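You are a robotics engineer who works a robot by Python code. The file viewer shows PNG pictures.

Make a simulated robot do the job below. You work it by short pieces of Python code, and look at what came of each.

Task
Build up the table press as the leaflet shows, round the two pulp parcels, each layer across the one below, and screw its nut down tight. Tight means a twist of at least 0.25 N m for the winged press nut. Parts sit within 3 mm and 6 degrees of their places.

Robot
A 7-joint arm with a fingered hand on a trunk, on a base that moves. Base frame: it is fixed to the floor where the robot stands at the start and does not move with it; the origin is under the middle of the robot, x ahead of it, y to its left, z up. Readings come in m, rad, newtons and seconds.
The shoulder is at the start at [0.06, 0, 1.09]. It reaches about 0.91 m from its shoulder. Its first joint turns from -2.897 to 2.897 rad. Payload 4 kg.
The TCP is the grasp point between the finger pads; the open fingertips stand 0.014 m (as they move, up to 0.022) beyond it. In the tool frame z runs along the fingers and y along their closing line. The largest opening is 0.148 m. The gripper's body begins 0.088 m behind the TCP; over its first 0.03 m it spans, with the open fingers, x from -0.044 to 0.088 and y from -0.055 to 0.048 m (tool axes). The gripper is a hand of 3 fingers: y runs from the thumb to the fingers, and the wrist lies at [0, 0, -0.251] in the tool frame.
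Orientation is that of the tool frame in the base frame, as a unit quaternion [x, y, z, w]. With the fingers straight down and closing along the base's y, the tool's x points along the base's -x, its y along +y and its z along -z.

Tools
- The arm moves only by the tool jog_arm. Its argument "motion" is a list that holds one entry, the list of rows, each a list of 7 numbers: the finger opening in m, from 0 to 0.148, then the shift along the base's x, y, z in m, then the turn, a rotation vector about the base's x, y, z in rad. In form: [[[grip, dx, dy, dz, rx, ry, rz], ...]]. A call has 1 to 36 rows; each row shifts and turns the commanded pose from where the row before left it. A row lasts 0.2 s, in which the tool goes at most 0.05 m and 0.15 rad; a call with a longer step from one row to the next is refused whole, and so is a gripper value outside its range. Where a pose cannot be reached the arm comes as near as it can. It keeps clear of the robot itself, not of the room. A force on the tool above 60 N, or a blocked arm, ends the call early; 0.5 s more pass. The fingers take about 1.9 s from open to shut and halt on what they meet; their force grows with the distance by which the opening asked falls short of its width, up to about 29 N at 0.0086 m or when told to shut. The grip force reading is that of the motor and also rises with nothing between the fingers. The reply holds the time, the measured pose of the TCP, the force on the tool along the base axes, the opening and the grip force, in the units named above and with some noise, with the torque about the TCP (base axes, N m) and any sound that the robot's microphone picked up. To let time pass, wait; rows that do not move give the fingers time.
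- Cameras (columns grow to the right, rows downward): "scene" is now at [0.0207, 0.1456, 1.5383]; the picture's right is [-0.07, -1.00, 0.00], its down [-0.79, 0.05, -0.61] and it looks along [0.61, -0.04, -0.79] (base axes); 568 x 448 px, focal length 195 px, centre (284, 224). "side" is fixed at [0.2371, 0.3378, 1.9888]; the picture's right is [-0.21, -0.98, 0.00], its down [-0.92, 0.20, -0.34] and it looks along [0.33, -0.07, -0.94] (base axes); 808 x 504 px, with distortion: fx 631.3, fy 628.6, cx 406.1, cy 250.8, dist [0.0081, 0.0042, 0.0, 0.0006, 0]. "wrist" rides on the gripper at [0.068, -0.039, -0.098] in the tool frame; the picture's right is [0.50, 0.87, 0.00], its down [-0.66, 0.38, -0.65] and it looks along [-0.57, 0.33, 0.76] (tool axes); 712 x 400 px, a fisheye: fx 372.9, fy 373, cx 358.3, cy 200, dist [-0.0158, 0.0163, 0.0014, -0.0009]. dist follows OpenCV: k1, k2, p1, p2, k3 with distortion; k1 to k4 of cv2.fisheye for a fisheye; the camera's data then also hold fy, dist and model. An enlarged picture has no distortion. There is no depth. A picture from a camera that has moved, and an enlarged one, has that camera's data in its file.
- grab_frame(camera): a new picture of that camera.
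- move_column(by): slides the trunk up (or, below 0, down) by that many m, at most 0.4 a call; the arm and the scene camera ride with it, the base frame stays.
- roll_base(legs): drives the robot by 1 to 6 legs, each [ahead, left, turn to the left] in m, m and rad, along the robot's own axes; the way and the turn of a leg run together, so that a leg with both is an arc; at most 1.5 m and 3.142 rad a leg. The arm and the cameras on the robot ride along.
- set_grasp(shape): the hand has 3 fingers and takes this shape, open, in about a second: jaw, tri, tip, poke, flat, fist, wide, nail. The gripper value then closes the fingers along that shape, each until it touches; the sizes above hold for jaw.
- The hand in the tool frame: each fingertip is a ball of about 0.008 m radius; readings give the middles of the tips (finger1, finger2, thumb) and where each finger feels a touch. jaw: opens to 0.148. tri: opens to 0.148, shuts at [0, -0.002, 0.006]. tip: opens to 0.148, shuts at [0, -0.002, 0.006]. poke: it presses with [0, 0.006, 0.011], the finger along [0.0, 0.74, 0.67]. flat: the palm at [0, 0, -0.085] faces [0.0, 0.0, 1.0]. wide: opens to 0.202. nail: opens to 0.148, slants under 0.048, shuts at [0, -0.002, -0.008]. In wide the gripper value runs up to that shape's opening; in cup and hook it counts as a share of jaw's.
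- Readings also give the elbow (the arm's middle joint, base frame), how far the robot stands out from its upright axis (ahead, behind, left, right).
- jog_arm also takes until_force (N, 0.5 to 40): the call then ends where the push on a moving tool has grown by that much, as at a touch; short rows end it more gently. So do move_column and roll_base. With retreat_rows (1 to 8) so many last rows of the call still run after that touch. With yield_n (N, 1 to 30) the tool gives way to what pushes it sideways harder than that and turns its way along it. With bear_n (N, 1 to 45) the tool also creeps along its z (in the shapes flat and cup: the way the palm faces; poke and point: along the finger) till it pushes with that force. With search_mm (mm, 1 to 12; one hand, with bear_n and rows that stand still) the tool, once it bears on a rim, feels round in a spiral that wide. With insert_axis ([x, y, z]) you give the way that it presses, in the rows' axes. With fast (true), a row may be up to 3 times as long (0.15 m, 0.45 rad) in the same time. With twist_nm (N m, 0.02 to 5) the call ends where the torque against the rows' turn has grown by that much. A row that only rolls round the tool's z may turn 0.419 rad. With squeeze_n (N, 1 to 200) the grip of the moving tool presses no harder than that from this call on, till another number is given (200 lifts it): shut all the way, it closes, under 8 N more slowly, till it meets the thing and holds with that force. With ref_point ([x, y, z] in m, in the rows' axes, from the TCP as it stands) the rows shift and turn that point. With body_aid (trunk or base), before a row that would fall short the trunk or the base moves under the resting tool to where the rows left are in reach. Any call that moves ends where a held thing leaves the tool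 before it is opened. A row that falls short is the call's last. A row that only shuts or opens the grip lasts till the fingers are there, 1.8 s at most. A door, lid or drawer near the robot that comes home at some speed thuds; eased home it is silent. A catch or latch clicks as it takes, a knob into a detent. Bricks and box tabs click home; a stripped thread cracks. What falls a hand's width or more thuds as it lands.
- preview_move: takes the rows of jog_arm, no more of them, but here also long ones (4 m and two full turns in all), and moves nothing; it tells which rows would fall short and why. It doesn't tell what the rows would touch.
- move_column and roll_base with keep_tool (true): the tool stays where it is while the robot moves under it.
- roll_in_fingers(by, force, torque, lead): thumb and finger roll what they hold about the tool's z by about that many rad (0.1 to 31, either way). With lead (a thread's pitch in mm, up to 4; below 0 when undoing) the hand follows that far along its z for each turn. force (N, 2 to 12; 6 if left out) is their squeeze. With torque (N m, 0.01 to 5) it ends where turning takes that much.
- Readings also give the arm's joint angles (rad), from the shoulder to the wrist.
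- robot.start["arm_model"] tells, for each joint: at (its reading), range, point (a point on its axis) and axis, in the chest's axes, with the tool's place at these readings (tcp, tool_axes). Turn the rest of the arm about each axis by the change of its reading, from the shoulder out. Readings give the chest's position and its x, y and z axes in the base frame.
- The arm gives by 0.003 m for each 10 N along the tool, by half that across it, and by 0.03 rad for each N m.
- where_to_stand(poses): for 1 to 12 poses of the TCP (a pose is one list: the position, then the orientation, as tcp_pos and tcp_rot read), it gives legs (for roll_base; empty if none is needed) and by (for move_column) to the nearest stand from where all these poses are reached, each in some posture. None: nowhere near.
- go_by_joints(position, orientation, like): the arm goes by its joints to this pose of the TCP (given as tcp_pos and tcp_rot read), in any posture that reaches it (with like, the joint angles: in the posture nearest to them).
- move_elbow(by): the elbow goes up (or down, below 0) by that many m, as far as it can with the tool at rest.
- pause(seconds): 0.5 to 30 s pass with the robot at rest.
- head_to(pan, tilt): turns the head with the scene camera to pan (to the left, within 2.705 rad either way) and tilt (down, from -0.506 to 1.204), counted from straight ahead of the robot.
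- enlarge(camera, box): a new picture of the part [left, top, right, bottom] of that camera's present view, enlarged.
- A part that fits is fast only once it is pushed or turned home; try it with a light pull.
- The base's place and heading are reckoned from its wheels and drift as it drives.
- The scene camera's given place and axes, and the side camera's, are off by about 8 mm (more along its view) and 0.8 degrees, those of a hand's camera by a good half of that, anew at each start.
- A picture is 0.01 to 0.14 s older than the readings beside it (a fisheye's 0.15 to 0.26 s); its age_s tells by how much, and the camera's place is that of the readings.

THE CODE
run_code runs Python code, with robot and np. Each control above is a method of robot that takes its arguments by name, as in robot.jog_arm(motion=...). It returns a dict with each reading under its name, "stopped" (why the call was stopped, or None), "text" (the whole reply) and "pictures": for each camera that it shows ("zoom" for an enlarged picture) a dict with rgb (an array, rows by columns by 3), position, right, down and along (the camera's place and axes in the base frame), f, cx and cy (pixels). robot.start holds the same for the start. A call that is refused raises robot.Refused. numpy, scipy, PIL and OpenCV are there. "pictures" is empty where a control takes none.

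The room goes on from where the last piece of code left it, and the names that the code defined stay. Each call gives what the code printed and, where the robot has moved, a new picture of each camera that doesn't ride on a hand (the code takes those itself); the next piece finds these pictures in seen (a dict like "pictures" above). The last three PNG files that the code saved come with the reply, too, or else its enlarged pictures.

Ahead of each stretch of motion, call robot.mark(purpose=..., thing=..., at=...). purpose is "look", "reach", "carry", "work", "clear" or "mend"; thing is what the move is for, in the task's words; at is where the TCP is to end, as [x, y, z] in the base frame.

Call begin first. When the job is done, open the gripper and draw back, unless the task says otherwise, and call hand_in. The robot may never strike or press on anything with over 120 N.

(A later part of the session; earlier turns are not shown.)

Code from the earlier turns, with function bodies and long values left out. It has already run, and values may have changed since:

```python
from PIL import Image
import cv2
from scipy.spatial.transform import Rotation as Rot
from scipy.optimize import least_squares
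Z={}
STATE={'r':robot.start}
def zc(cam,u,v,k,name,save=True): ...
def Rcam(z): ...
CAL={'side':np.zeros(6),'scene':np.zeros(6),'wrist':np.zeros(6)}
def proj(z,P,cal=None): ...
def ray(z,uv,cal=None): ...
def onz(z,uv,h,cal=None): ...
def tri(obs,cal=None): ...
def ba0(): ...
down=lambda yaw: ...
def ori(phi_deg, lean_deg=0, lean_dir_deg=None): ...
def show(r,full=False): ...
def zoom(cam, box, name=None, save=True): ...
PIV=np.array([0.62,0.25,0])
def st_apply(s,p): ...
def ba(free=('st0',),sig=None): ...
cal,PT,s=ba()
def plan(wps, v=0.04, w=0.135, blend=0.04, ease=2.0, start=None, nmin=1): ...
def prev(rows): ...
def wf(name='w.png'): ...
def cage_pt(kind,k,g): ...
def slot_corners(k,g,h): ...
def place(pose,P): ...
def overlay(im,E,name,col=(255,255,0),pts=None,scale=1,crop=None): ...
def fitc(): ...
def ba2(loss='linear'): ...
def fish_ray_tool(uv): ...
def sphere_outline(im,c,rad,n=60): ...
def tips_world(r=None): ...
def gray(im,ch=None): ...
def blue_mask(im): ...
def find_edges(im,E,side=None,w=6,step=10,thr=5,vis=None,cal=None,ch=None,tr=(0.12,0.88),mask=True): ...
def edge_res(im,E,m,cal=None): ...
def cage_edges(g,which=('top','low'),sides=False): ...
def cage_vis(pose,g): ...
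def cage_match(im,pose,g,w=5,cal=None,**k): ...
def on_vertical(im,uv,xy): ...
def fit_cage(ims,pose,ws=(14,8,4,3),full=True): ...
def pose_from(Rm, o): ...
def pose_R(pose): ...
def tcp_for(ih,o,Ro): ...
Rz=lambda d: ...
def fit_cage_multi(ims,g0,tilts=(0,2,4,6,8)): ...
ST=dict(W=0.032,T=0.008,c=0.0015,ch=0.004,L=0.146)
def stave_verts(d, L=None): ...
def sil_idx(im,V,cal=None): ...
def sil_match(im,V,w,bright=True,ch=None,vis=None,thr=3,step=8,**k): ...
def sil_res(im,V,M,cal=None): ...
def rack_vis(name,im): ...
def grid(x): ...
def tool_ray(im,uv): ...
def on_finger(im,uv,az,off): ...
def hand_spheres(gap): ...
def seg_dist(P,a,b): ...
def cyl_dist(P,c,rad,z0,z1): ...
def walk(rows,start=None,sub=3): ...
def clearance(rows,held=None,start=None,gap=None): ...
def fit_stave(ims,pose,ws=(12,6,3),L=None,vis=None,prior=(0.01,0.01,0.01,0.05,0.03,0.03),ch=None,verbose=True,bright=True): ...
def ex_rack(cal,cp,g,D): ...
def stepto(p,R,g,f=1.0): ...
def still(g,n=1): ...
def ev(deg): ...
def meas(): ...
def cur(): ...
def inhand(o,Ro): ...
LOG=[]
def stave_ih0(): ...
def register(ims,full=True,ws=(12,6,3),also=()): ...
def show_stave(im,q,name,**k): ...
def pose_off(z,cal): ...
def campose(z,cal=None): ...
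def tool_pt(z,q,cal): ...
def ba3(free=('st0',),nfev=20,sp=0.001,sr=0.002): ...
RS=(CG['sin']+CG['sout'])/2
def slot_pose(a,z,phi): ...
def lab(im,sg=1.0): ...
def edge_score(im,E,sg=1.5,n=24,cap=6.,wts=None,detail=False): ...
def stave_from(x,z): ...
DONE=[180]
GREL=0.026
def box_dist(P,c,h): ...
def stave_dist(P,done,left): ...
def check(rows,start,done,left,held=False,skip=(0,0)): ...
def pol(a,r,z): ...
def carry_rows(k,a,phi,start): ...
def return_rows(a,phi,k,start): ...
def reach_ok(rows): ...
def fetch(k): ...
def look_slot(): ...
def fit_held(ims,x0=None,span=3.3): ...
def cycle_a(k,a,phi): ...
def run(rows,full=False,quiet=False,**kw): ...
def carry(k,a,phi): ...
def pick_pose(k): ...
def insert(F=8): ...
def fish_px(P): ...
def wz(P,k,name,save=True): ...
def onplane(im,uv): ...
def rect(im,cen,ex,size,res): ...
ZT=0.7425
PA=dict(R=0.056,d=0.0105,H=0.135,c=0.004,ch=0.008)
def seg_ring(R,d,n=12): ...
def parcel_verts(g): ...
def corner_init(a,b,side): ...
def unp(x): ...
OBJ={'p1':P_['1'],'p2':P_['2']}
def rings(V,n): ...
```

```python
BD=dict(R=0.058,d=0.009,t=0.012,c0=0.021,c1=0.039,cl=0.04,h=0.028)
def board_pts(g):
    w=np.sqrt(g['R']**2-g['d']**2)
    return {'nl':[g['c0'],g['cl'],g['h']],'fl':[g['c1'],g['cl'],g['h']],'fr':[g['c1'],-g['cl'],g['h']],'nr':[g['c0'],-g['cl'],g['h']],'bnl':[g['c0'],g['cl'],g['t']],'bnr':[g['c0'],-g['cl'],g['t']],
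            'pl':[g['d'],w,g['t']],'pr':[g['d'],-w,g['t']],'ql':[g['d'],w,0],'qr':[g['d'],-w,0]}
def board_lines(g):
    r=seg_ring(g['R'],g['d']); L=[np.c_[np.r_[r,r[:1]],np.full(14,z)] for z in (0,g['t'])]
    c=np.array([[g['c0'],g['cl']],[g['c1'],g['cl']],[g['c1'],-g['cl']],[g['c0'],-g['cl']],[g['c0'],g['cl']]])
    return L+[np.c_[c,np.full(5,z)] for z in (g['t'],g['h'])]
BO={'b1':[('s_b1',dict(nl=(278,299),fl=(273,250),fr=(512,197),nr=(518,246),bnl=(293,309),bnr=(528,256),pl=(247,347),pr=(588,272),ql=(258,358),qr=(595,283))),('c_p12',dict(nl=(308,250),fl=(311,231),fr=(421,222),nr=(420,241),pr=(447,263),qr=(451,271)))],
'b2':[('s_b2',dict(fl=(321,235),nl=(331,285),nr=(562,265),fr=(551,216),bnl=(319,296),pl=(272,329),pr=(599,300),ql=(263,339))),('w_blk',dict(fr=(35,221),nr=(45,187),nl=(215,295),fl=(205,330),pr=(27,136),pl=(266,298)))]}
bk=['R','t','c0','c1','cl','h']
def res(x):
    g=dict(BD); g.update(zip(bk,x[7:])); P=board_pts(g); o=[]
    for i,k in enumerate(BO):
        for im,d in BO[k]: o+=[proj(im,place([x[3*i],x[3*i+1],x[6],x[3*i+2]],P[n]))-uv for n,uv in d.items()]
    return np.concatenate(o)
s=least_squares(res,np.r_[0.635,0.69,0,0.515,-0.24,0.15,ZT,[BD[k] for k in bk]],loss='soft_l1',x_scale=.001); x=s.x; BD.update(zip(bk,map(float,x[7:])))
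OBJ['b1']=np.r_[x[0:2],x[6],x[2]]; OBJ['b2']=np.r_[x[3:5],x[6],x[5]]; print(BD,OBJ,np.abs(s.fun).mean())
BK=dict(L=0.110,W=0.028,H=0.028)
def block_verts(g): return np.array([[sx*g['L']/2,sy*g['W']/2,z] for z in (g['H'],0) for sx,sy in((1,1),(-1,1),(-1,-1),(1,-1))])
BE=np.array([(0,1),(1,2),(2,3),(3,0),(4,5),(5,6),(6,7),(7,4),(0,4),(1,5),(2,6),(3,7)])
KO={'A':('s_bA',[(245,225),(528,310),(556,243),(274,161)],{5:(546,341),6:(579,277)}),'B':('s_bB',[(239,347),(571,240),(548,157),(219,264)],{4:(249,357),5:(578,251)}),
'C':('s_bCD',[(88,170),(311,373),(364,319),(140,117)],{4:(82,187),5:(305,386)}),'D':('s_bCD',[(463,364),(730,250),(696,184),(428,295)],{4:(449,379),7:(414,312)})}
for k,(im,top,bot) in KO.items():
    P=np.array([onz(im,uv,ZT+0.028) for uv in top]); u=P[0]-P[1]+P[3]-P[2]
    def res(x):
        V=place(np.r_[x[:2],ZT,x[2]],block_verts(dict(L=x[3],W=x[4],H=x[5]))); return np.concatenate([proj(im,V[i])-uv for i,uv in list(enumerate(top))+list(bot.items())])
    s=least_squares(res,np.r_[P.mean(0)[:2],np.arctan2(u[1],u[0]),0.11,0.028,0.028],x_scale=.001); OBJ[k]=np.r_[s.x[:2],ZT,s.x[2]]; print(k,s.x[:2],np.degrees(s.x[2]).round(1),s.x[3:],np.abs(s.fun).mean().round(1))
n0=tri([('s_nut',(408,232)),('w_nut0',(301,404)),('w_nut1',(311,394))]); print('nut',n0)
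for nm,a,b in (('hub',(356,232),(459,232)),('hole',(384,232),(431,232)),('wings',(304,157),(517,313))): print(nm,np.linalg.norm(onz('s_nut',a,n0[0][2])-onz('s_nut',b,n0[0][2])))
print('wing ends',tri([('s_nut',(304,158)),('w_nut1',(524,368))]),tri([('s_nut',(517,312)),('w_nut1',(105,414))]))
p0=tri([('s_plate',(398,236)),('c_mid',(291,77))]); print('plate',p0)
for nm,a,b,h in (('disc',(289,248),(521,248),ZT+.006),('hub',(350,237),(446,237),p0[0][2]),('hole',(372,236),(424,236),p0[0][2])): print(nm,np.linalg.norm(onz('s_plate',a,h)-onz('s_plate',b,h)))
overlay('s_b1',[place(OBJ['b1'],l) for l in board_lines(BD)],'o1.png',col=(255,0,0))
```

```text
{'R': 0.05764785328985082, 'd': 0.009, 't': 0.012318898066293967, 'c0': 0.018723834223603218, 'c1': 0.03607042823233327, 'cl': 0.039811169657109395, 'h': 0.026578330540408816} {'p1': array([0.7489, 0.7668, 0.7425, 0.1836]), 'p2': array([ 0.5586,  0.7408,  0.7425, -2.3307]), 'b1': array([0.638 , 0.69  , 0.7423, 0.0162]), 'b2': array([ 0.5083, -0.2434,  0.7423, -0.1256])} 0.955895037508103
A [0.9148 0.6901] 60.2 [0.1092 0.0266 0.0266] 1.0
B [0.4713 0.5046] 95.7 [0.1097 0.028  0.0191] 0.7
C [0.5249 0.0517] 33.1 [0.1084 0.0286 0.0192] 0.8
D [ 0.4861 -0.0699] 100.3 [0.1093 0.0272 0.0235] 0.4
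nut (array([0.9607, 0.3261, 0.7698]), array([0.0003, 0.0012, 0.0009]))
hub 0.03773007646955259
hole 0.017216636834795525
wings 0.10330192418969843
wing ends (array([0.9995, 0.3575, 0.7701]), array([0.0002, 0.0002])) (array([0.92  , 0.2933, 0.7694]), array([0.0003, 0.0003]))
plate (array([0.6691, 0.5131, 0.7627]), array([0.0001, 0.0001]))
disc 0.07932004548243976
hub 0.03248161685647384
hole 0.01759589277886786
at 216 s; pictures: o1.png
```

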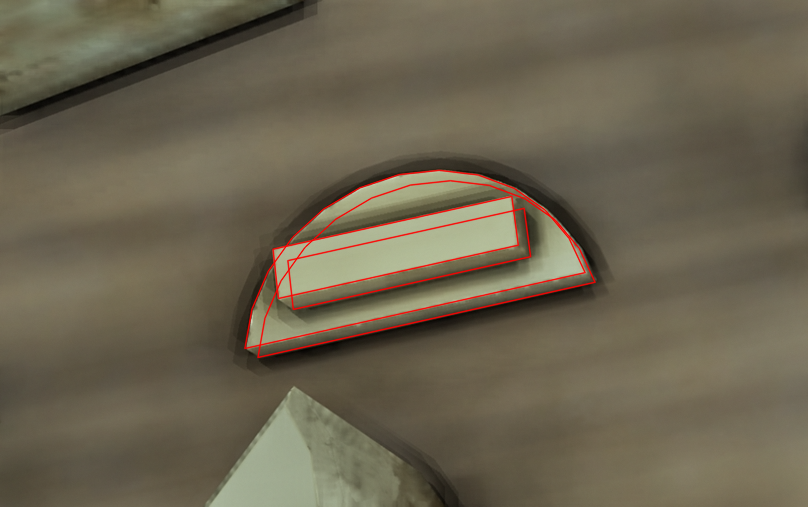

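```python
zc('wrist',80,250,4,'w_chest'); zc('scene',305,330,2.2,'c_chest'); zc('side',450,420,3,'s_chest')
```

```text
at 216 s; pictures: w_chest.png, c_chest.png, s_chest.png
```

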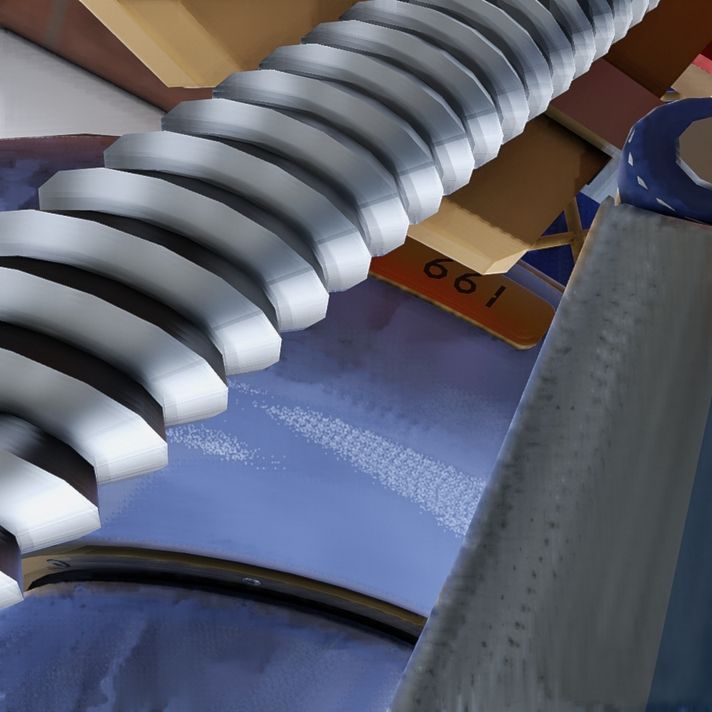

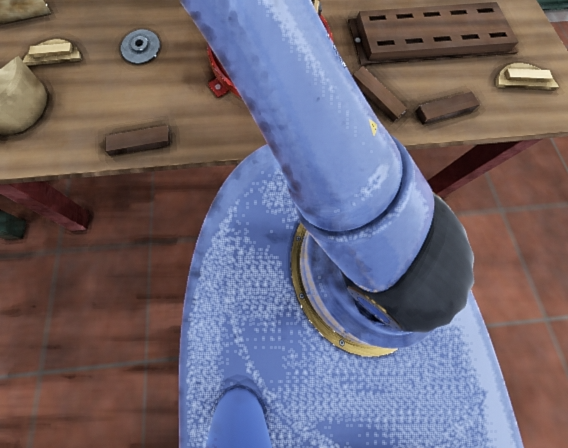

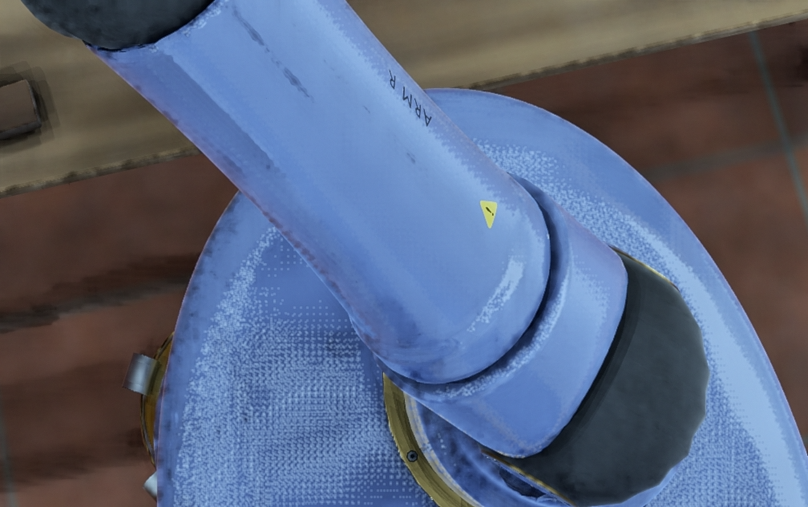

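```python
for zz in (0.78,0.82,0.86,0.9): print(zz,'side front',onz('s_chest',(460,89),zz),'start scene',onz('scene0' if 0 else dict(robot.start['pictures']['scene'],cam='scene',stand=0),(312,290),zz)+[0.18,0.2,0],'wrist lower edge',onz('w_chest',(545,272),zz),'label top',onz('w_chest',(455,312),zz),'shoulder',onz('w_chest',(400,420),zz))
print(STATE['r']['stands out'])
```

```text
0.78 side front [0.422  0.1807 0.78  ] start scene [0.4473 0.2213 0.78  ] wrist lower edge [0.3178 0.2131 0.78  ] label top [0.2495 0.2291 0.78  ] shoulder [0.1131 0.2098 0.78  ]
0.82 side front [0.4159 0.186  0.82  ] start scene [0.4344 0.2281 0.82  ] wrist lower edge [0.3792 0.217  0.82  ] label top [0.3219 0.2305 0.82  ] shoulder [0.2075 0.2143 0.82  ]
0.86 side front [0.4099 0.1914 0.86  ] start scene [0.4214 0.2348 0.86  ] wrist lower edge [0.4407 0.2209 0.86  ] label top [0.3944 0.2318 0.86  ] shoulder [0.3018 0.2187 0.86  ]
0.9 side front [0.4039 0.1967 0.9   ] start scene [0.4084 0.2415 0.9   ] wrist lower edge [0.5022 0.2249 0.9   ] label top [0.4668 0.2332 0.9   ] shoulder [0.3962 0.2232 0.9   ]
[0.55, 0.315, 0.328, 0.287]
at 216 s; pictures: none, as the robot has not moved
```

```python
a=cv2.resize(np.ascontiguousarray(Z['w11_a']['rgb'][0:260,0:200]),None,fx=3,fy=3,interpolation=cv2.INTER_CUBIC)
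b=cv2.resize(np.ascontiguousarray(Z['wh_a']['rgb'][240:500,0:240]),None,fx=3,fy=3,interpolation=cv2.INTER_CUBIC)
Image.fromarray(np.hstack([a,b])).save('a.png')
for zz in (0.2,0.35,0.5,0.7): print(zz,onz('w11_cal',(128,97),zz),onz('w11_cal',(85,212),zz),onz('wh_a',(190,440),zz),onz('wh_a',(10,300),zz),'s',onz('s_body',(318,318),zz)+[0.18,0.2,0],onz('s_body',(180,390),zz)+[0.18,0.2,0])
```

```text
0.2 [0.3043 0.114  0.2   ] [ 0.2888 -0.0444  0.2   ] [0.0777 0.0169 0.2   ] [0.0647 0.3626 0.2   ] s [0.4526 0.1888 0.2   ] [0.4196 0.3264 0.2   ]
0.35 [0.3384 0.145  0.35  ] [0.3253 0.0112 0.35  ] [0.1718 0.0505 0.35  ] [0.1608 0.3439 0.35  ] s [0.4499 0.2184 0.35  ] [0.4196 0.3445 0.35  ]
0.5 [0.3726 0.1761 0.5   ] [0.3618 0.0668 0.5   ] [0.2659 0.0841 0.5   ] [0.2568 0.3252 0.5   ] s [0.4472 0.2481 0.5   ] [0.4197 0.3626 0.5   ]
0.7 [0.4181 0.2175 0.7   ] [0.4106 0.1409 0.7   ] [0.3913 0.1289 0.7   ] [0.3849 0.3002 0.7   ] s [0.4435 0.2876 0.7   ] [0.4198 0.3867 0.7   ]
at 216 s; pictures: a.png
```

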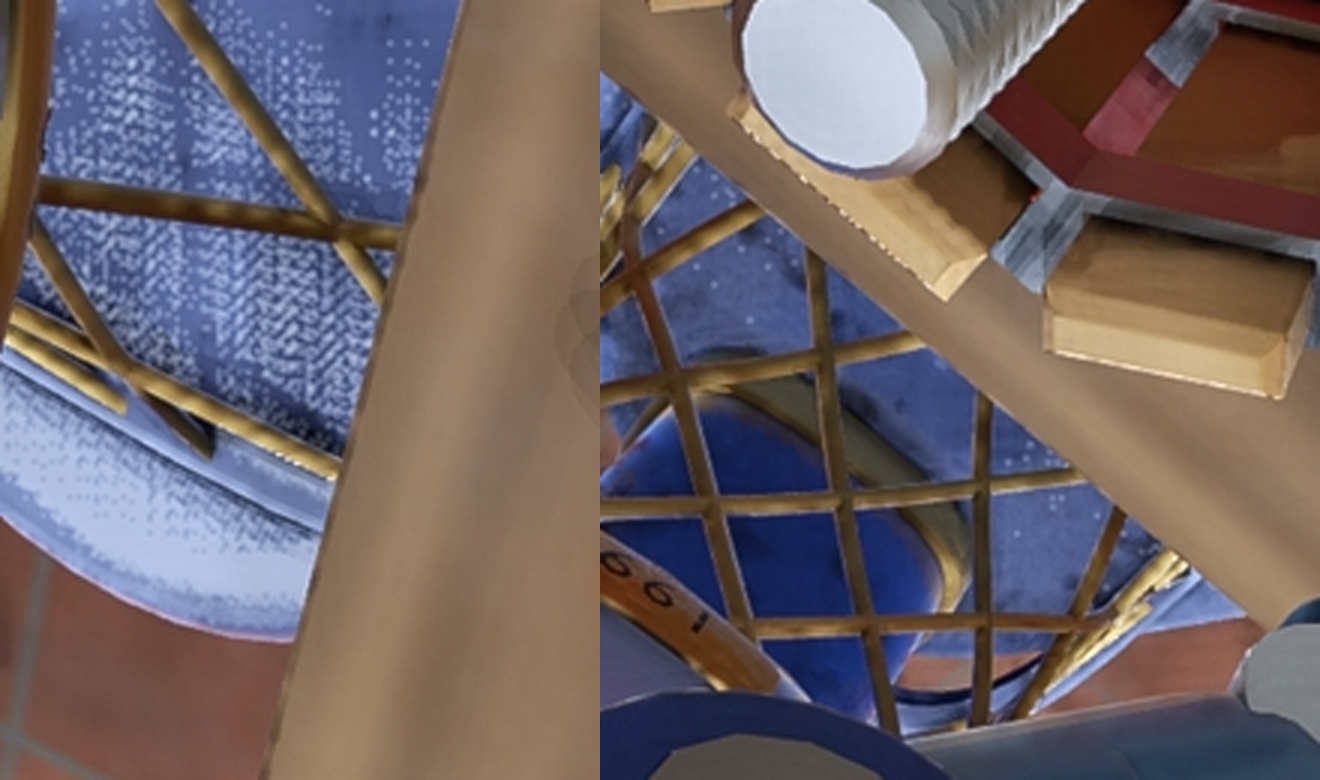

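```python
p,R=cur()
STATE_g=STATE['grip']; STATE['grip']=GREL
rows=plan([(p+[0,0,0.045]+ev(-72)*0.002,R,GREL),(pol(-65,0.092,1.04),ori(-35),0.04),([0.68,0.205,1.10],ori(15),0.06)],v=[0.022,0.035,0.035],w=0.14,blend=[0.02,0.04]); STATE['grip']=STATE_g
c=check(rows,cur(),DONE,[]); print(len(rows),c[:,0].round(3)); assert reach_ok(rows)
robot.mark(purpose="clear",thing="stave",at=[0.68,0.205,1.10])
run(still(GREL),quiet=True); run(rows+still(0.06))
zc('side',412,255,5,'s_basket10',False); zc('scene',240,250,6,'c_pre_a',False); zc('scene',375,250,6,'c_pre_b',False); zc('scene',250,200,6,'c_pre_c',False)
robot.mark(purpose="reach",thing="pulp parcel",at=[0.771,0.771,0.874])
def drive(leg):
    p,R=cur(); pm,Rm=meas(); r=show(robot.roll_base(legs=[leg])); p2,R2=meas(); STATE['est']=(p2+(p-pm),R2*Rm.inv()*R)
    STATE['stand']+=1; CAL['st%d'%STATE['stand']]=CAL['st%d'%(STATE['stand']-1)].copy(); print(r['chest position'],r['chest axes'][0],r['robot x, y, heading']); return r
r=drive([0.001,0.28,0.0])
```

```text
15 [0.006 0.007 0.008 0.009 0.012 0.018 0.026 0.033 0.037 0.041 0.044 0.046 0.049 0.053 0.057]
t 221.3 stop None | tcp [0.6813 0.2042 1.1002] phi 15.28 zaxis [ 0.002 -0.004 -1.   ] | F [1.0, -0.1, -0.4] M [0.0, 0.03, 0.02] gap 0.0578 gf 0.1
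t 223.7 stop None | tcp [0.6806 0.4805 1.1008] phi 15.28 zaxis [ 0.0032 -0.0024 -1.    ] | F [1.2, -0.8, -0.3] M [0.05, -0.02, -0.02] gap 0.0578 gf 0.0
[0.1794, 0.475, 1.0935] [1.0, -0.003, -0.0001] [0.183, 0.4778, -0.007]
at 224 s; pictures: scene, side, 285_zoom.png, 286_zoom.png, 287_zoom.png
```

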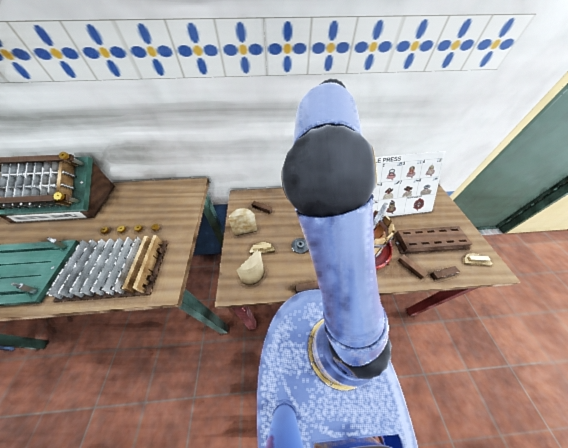

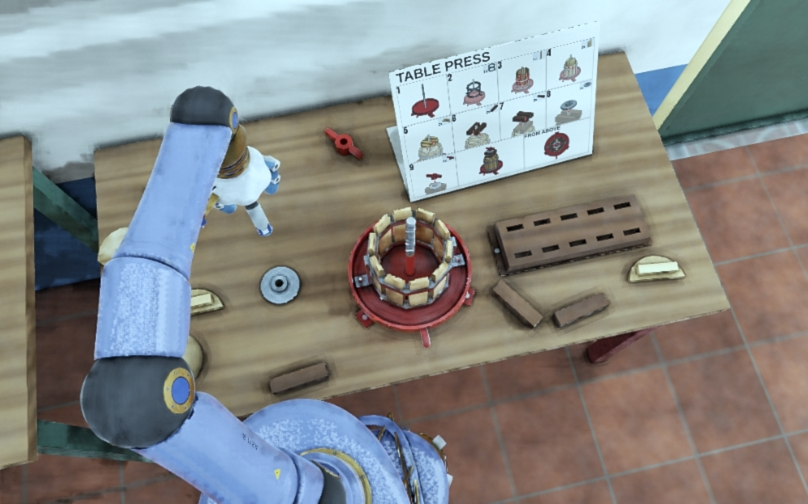

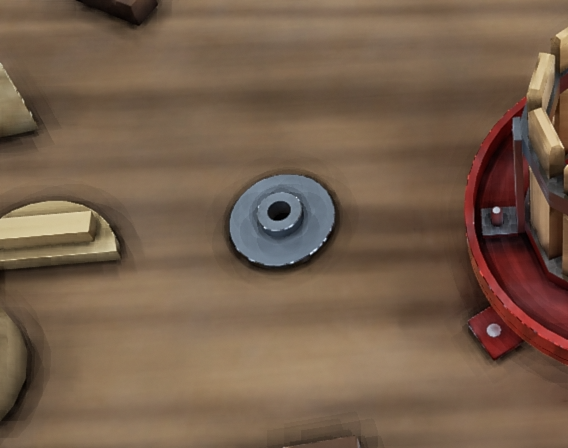

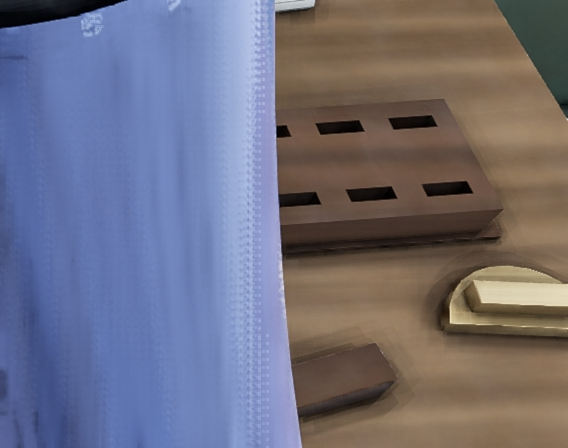

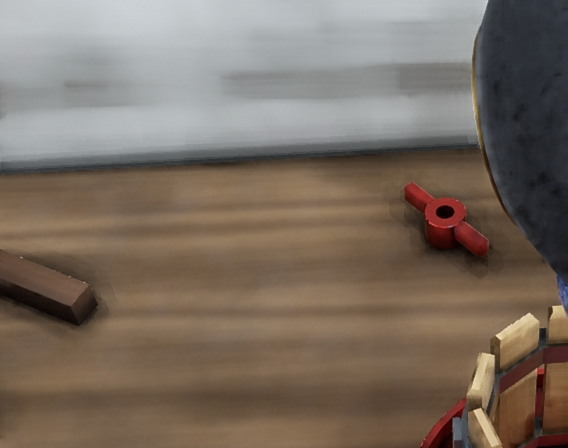

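```python
zc('scene',250,248,6,'c2_left',False); zc('scene',448,255,6,'c2_right'); zc('scene',275,225,6,'c2_mid',False); zc('side',412,260,5.5,'s_basket',False)
def stw(stand=None):
    s=CAL['st%d'%(STATE['stand'] if stand is None else stand)]; return s,Rot.from_euler('z',s[2])
def meas():
    r=STATE['r']; s,S=stw(); return st_apply(s,np.array(r['tcp_pos'],float)),S*Rot.from_quat(r['tcp_rot'])
def ztool(z):
    s,S=stw(z['stand']); return st_apply(s,z['tcp']),S*Rot.from_quat(z['rot'])
def to_robot(rows):
    S=stw()[1].inv(); return [[float(r[0]),*map(float,S.apply(r[1:4])),*map(float,S.apply(r[4:]))] for r in rows]
def to_rd(p):
    s,S=stw(); return (S.inv().apply(np.array(p)-PIV-[s[0],s[1],0])+PIV).tolist()
def mark(purpose,thing,at): robot.mark(purpose=purpose,thing=thing,at=[round(x,4) for x in to_rd(at)])
def run(rows,full=False,quiet=False,**kw):
    r=None
    for i in range(0,len(rows),36):
        ch=rows[i:i+36]; st=STATE['est']; path=[(p,R) for p,R,_ in walk(ch,st,sub=10)]
        r=robot.jog_arm(motion=[to_robot(ch)],**kw); STATE['grip']=ch[-1][0]; STATE['r']=r
        if not quiet or r['stopped']: show(r,full)
        pm,Rm=meas(); p,R=path[-1]
        if r['stopped']: p,R=min(path,key=lambda a:np.linalg.norm(a[0]-pm)+0.1*(Rm*a[1].inv()).magnitude())
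        if np.linalg.norm(pm-p)>0.006 or 'bear_n' in kw or 'yield_n' in kw: STATE['est']=(pm,Rm)
        else:
            dr=(Rm*R.inv()).as_rotvec(); k=0.3 if np.abs(np.array(ch)[:,1:]).sum()>0 else 0.05
            LOG.append((pm-p,dr)); STATE['est']=(p+np.array([k,k,2*k])*(pm-p),Rot.from_rotvec(k*dr)*R)
        if r['stopped']: break
    return r
def reach_ok(rows):
    t=robot.preview_move(motion=[to_robot(rows[:36])])['text']
    if 'every row is in reach' not in t: print(t); return False
    return True
def set_stand(s):
    pm,Rm=meas(); p,R=cur(); CAL['st%d'%STATE['stand']]=np.array(s,float); p2,R2=meas(); STATE['est']=(p2+p-pm,R2*Rm.inv()*R)
Es=[]
for a in DONE: V=place(np.r_[pol(a,RS,0.9407),np.radians(a)],stave_verts(ST)); Es+=[np.r_[V[:4],V[:1]]]
overlay('s_basket',Es,'o1.png',col=(255,0,0),scale=1.4)
overlay('c2_left',rings(place(OBJ['p2'],parcel_verts(PA)),13)+rings(place(OBJ['p1'],parcel_verts(PA)),13)+[place(OBJ['b1'],l) for l in board_lines(BD)],'o3.png',col=(255,0,0),scale=1.6)
print(proj('c2_right',place(OBJ['b2'],[board_pts(BD)[k] for k in('nl','fl','fr','nr')])),proj('c2_right',PT['rackscr']))
```

```text
[[414.4372 246.2647]
 [401.8565 224.7264]
 [514.5644 229.3802]
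 [528.5876 251.0362]] [-23.4768 147.5323]
at 224 s; pictures: c2_right.png, o1.png, o3.png
```

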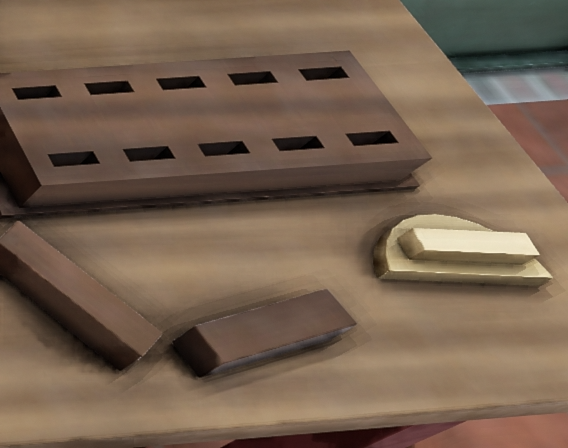

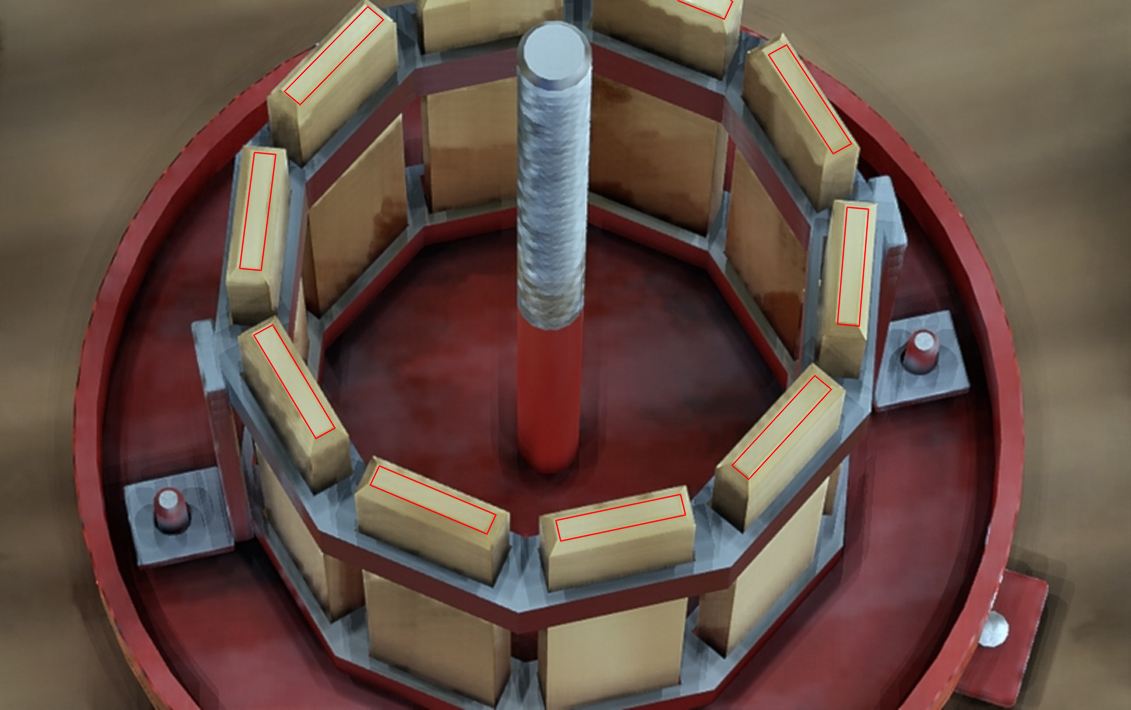

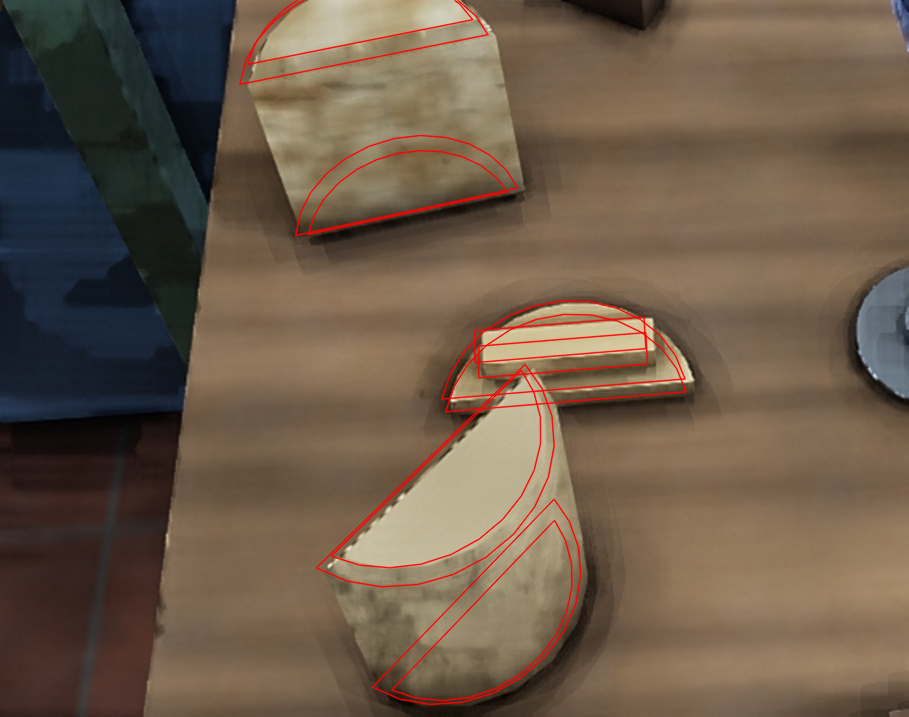

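```python
def fit_stand(sil=(),pts=(),ws=(10,5,3),prior=(.01,.01,.02)):
    k='st%d'%STATE['stand']; keep=CAL[k].copy(); x=keep.copy()
    for w in ws:
        CAL[k]=x; M=[(im,V,sil_match(im,V,w,thr=2,step=5,mask=False,bright=b)) for im,V,b in sil]
        def res(x):
            cal=dict(CAL); cal[k]=x
            return np.concatenate([sil_res(im,V,m,cal)/2 for im,V,m in M]+[proj(im,P,cal)-uv for im,P,uv in pts]+[(x-keep)/prior])
        s=least_squares(res,x,loss='soft_l1',x_scale=.001); x=s.x
    CAL[k]=keep; set_stand(x); print('stand',x,'med',np.median(np.abs(s.fun)).round(2),[(proj(im,P)-uv).round(1).tolist() for im,P,uv in pts])
bp=board_pts(BD)
fit_stand([('c2_left',place(OBJ[k],parcel_verts(PA)),True) for k in('p1','p2')],[('c2_right',place(OBJ['b2'],bp[k]),uv) for k,uv in (('nl',(424,250)),('fl',(412,228)),('fr',(525,232)),('nr',(540,254)))])
def parcel_grasp(q,dz=0.0):
    a=np.degrees(q[3]); return np.r_[q[:2]+ev(a)[:2]*0.0215,ZT+PA['H']-0.010+0.0057+dz],a+180
pg,phi=parcel_grasp(OBJ['p1']); print(pg,phi)
p,R=cur()
rows=plan([([0.735,0.64,1.04],ori(110),0.08),(pg+[0,0,0.075],ori(phi-8),0.096),(pg+[0,0,0.045],ori(phi),0.096)],w=0.145,blend=[0.08,0.02])
print(len(rows)); assert reach_ok(rows+plan([(pg,)],start=(pg+[0,0,0.045],ori(phi))))
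mark("reach","pulp parcel",pg)
r=run(rows+still(0.096,1)); print(r['joint angles'],meas()[0]-pg)
zc('wrist',356,130,1.7,'wp1',False); zc('side',138,255,6,'sp1',False)
overlay('wp1',rings(place(OBJ['p1'],parcel_verts(PA)),13),'o1.png',col=(255,0,0))
```

```text
stand [0.0026 0.0035 0.002 ] med 0.23 [[-2.0, 0.3], [-2.7, 0.7], [-2.6, 1.6], [-3.5, 1.3]]
[0.7701 0.7707 0.8741] 190.5202833215369
24
t 228.8 stop None | tcp [0.7693 0.7669 0.9192] phi -169.45 zaxis [-0.0051  0.0095 -0.9999] | F [-0.4, -0.1, -0.8] M [-0.01, 0.0, 0.0] gap 0.0962 gf 0.0
[-0.595, 0.942, -0.19, 1.044, 0.178, 1.171, -2.915] [ 0.0008 -0.      0.0451]
at 229 s; pictures: scene, side, o1.png
```

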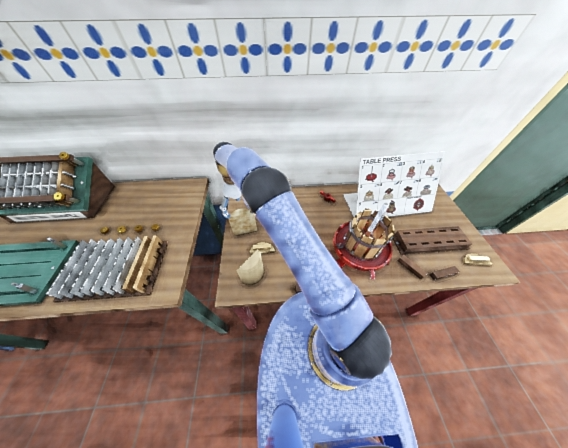

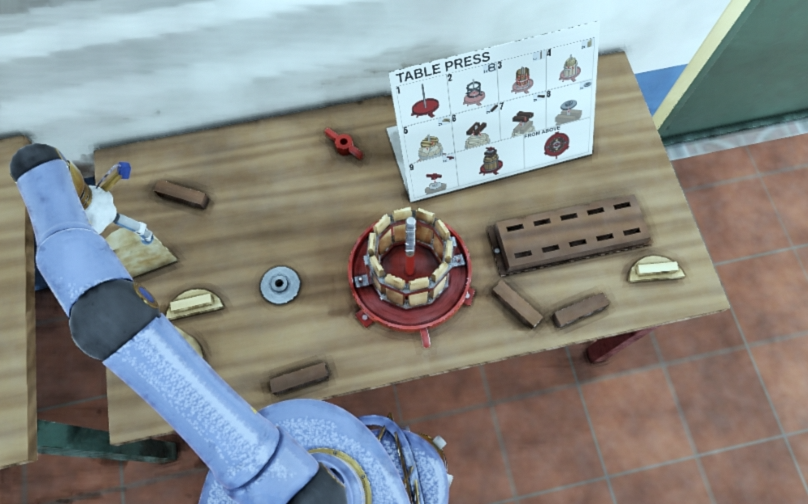

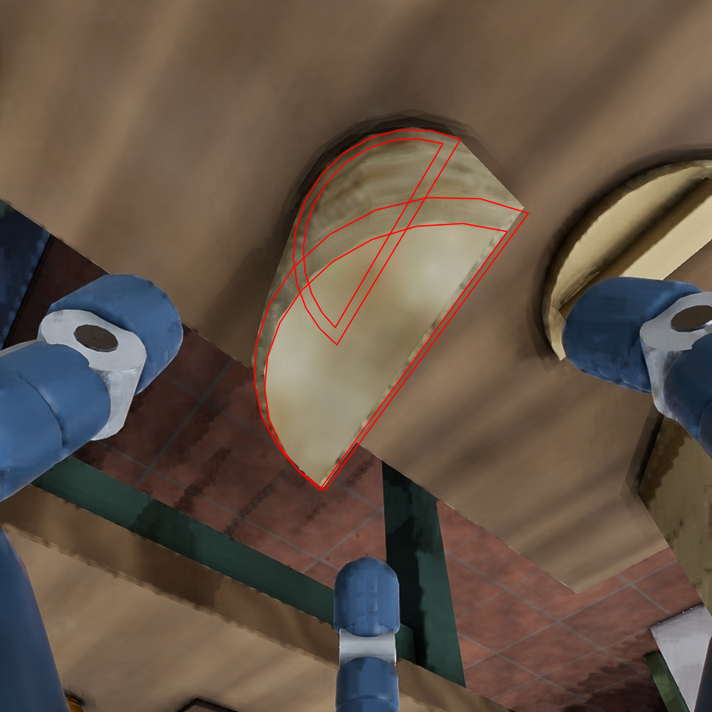

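```python
def fit_convex(ims,V,pose,ws=(8,5,3),bright=True,prior=None,vis=None,name='',**k):
    p0=np.array(pose,float); pose=p0.copy(); prior=np.array(prior if prior is not None else [.005,.005,.002,.05,.02,.02][:len(p0)])
    for w in ws:
        M={im:sil_match(im,place(pose,V),w if Z[im]['cam']=='wrist' else max(2.5,w/2),thr=2,bright=bright,step=6,vis=vis,**k) for im in ims}
        s=least_squares(lambda x:np.concatenate([sil_res(im,place(x,V),m)/2 for im,m in M.items()]+[(x-p0)/prior]),pose,loss='cauchy',f_scale=max(.5,w/6),x_scale=0.001); pose=s.x
    print(name,pose[:3],np.degrees(pose[3:]).round(2),'moved',pose[:3]-p0[:3],'n',len(s.fun),'med',np.median(np.abs(s.fun)).round(2))
    return pose
q=fit_convex(['wp1'],parcel_verts(PA),OBJ['p1'])
pg,phi=parcel_grasp(q); pg[2]+=np.clip(q[2]-ZT,-0.002,0.002)
r=run(plan([(pg,ori(phi),0.096)],v=0.018)); print(meas()[0]-pg)
r=run(still(0.0,2),True,squeeze_n=20)
```

```text
[0.7499 0.7667 0.741 ] [10.96] moved [ 0.001  -0.0001 -0.0015] n 100 med 0.2
t 230.0 stop None | tcp [0.7691 0.7662 0.8711] phi -169.13 zaxis [-0.0059  0.0023 -1.    ] | F [0.6, -0.1, 0.3] M [0.01, -0.01, -0.01] gap 0.0962 gf 0.0
[-0.0003 -0.0008 -0.0015]
t 232.1 stop None | tcp [0.7692 0.766  0.8711] phi -169.13 zaxis [-0.0059  0.0023 -1.    ] | F [-1.2, -1.3, 0.7] M [-0.02, -0.01, -0.03] gap 0.0633 gf 0.0
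clock: 232.1
tcp_pos: [0.7692, 0.766, 0.8711]
tcp_rot: [0.771, -0.637, -0.003, 0.001]
force: [-1.2, -1.3, 0.7]
mean force: [-0.3, -0.14, -0.04]
moment: [-0.02, -0.01, -0.03]
finger_gap: 0.0633
grasp_force: 0.0
shape: jaw
fingertips: [[0.0309, 0.0188, 0.0061], [-0.0347, 0.0204, 0.0058], [0.0011, -0.0426, 0.0057]]
touch: [[0.0324, 0.0116, 0.0063], -, [-0.001, -0.0365, 0.0065]]
joint angles: [-0.59, 1.011, -0.173, 1.059, 0.168, 1.089, -2.916]
elbow: [0.4962, 0.6373, 1.2434]
joints allow a turn about the tool's z of: [6.283, -0.524]
trunk travel left (down, up): [-0.528, 0.062]
robot x, y, heading: [0.183, 0.4775, -0.007]
stands out: [0.666, 0.315, 0.355, 0.295]
chest position: [0.1809, 0.4757, 1.0926]
chest axes: [[1.0, -0.003, 0.0], [0.003, 1.0, -0.0001], [0.0, 0.0001, 1.0]]
head pan, tilt: [-0.068, 0.918]
at 232 s; pictures: scene, side
```

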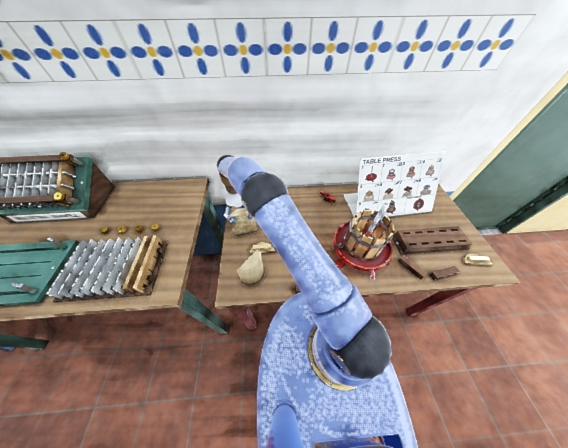

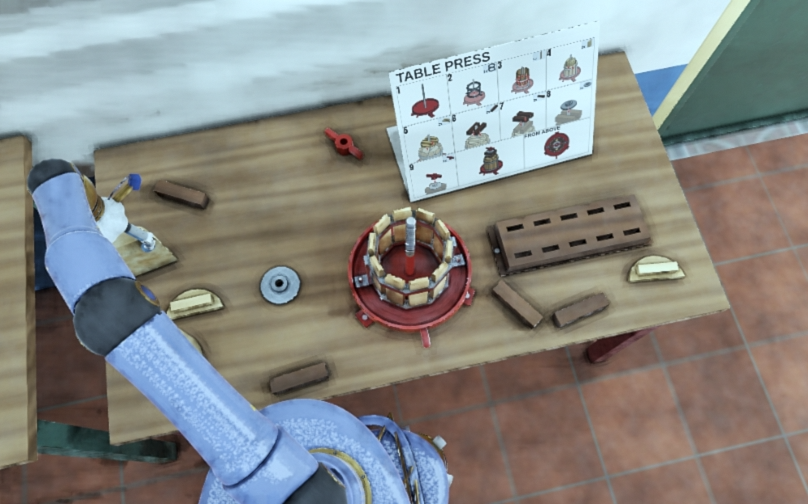

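```python
r=run(still(0.0,4),True)
zc('wrist',356,130,1.7,'wp1',False); overlay('wp1',rings(place(q,parcel_verts(PA)),13),'o1.png',col=(255,0,0))
```

```text
t 233.4 stop None | tcp [0.7691 0.766  0.8713] phi -169.13 zaxis [-0.0056 -0.0005 -1.    ] | F [-0.4, -2.0, 2.0] M [-0.05, -0.02, -0.01] gap 0.0618 gf 0.0
clock: 233.4
tcp_pos: [0.7691, 0.766, 0.8713]
tcp_rot: [0.771, -0.637, -0.002, 0.002]
force: [-0.4, -2.0, 2.0]
mean force: [-0.59, -1.47, 0.23]
moment: [-0.05, -0.02, -0.01]
finger_gap: 0.0618
grasp_force: 0.0
shape: jaw
fingertips: [[0.0244, 0.0161, 0.0076], [-0.0347, 0.0204, 0.0058], [0.0, -0.045, 0.0064]]
touch: [[0.0246, 0.0102, 0.0072], -, [-0.0007, -0.0381, 0.0066]]
joint angles: [-0.59, 1.009, -0.173, 1.059, 0.168, 1.089, -2.916]
elbow: [0.4962, 0.6373, 1.2434]
joints allow a turn about the tool's z of: [6.283, -0.524]
trunk travel left (down, up): [-0.528, 0.062]
robot x, y, heading: [0.183, 0.4775, -0.007]
stands out: [0.667, 0.315, 0.355, 0.295]
chest position: [0.1808, 0.4757, 1.0926]
chest axes: [[1.0, -0.003, 0.0], [0.003, 1.0, 0.0], [0.0, 0.0, 1.0]]
head pan, tilt: [-0.068, 0.918]
at 233 s; pictures: scene, side, o1.png
```

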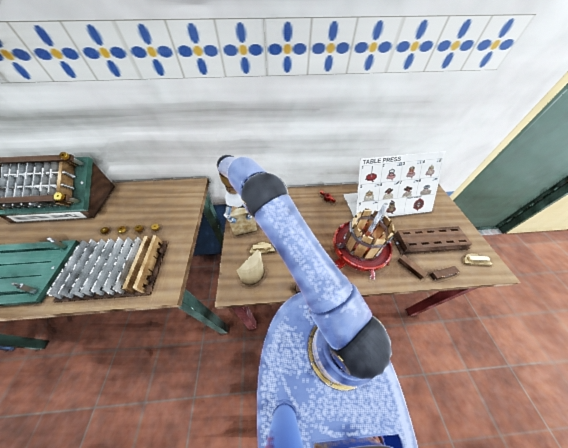

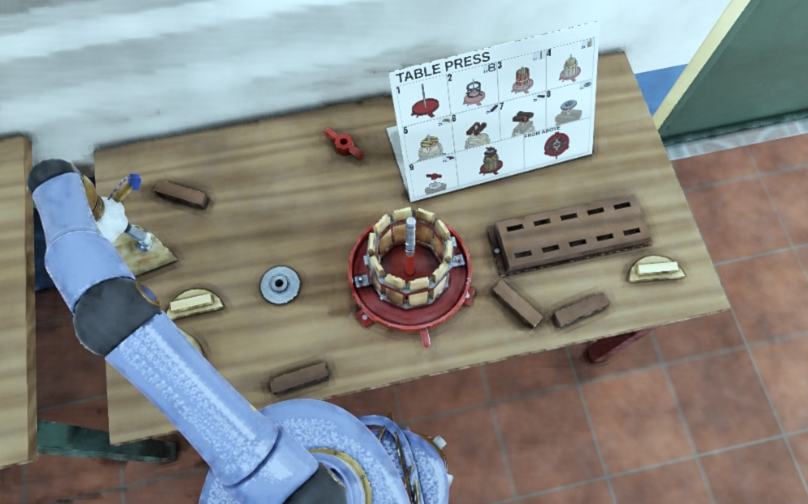

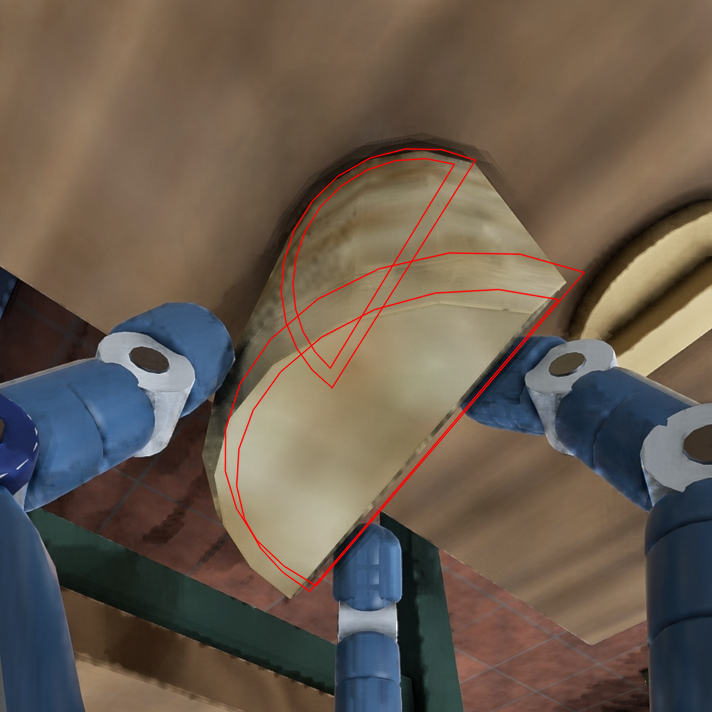

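```python
r=run(still(0.0,3),quiet=True); print(r['clock'],r['finger_gap'],r['grasp_force'],r['fingertips'],r.get('touch'),r.get('mean force'),r['moment'])
zc('wrist',356,130,1.7,'wp1',False); overlay('wp1',rings(place(q,parcel_verts(PA)),13),'o1.png',col=(255,0,0))
```

```text
234.5 0.06 0.0 [[0.0175, 0.0134, 0.0081], [-0.0347, 0.0204, 0.0058], [0.0005, -0.0472, 0.007]] [[0.0183, 0.0059, 0.008], None, [-0.0011, -0.0405, 0.007]] [-0.85, -1.22, 0.83] [-0.05, 0.01, -0.02]
at 235 s; pictures: scene, side, o1.png
```

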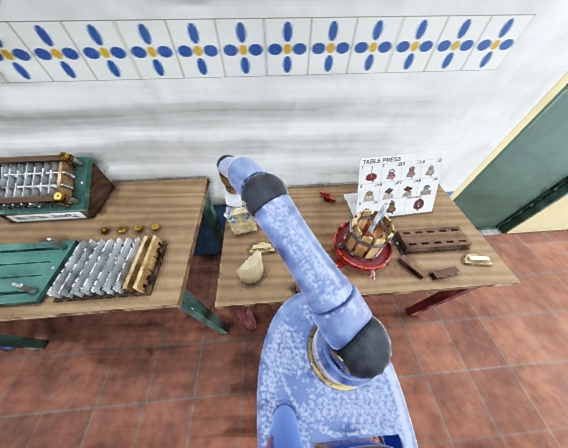

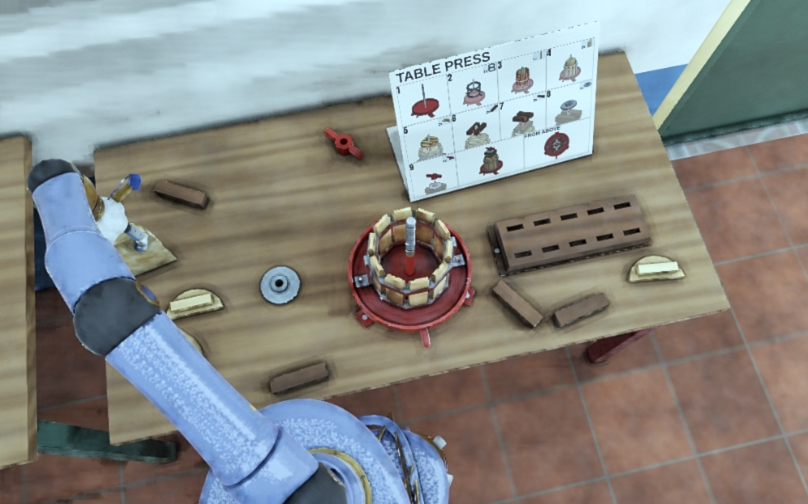

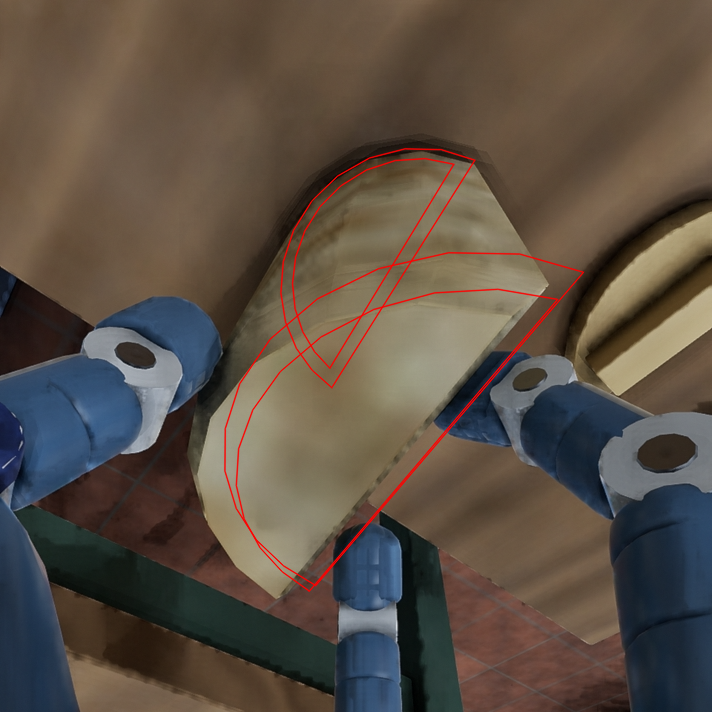

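```python
mark("mend","pulp parcel",cur()[0])
r=run(still(0.080,3),quiet=True,squeeze_n=200); print(r['clock'],r['finger_gap'],r['grasp_force'],r['fingertips'],r.get('touch'))
zc('wrist',356,130,1.7,'wp1',False); q2=fit_convex(['wp1'],parcel_verts(PA),np.r_[q,0,0],ws=(14,8,4)); overlay('wp1',rings(place(q2,parcel_verts(PA)),13),'o1.png',col=(255,0,0))
print(inhand(q2[:3],pose_R(q2))[0])
```

```text
235.7 0.0799 0.0 [[0.0419, 0.024, 0.0054], [-0.0415, 0.0241, 0.0069], [0.0005, -0.0472, 0.007]] None
 [0.7539 0.7644 0.7426] [14.25  0.09 -0.71] moved [ 0.004  -0.0023  0.0016] n 99 med 0.32
[0.0029 0.017  0.1284]
at 236 s; pictures: scene, side, o1.png
```

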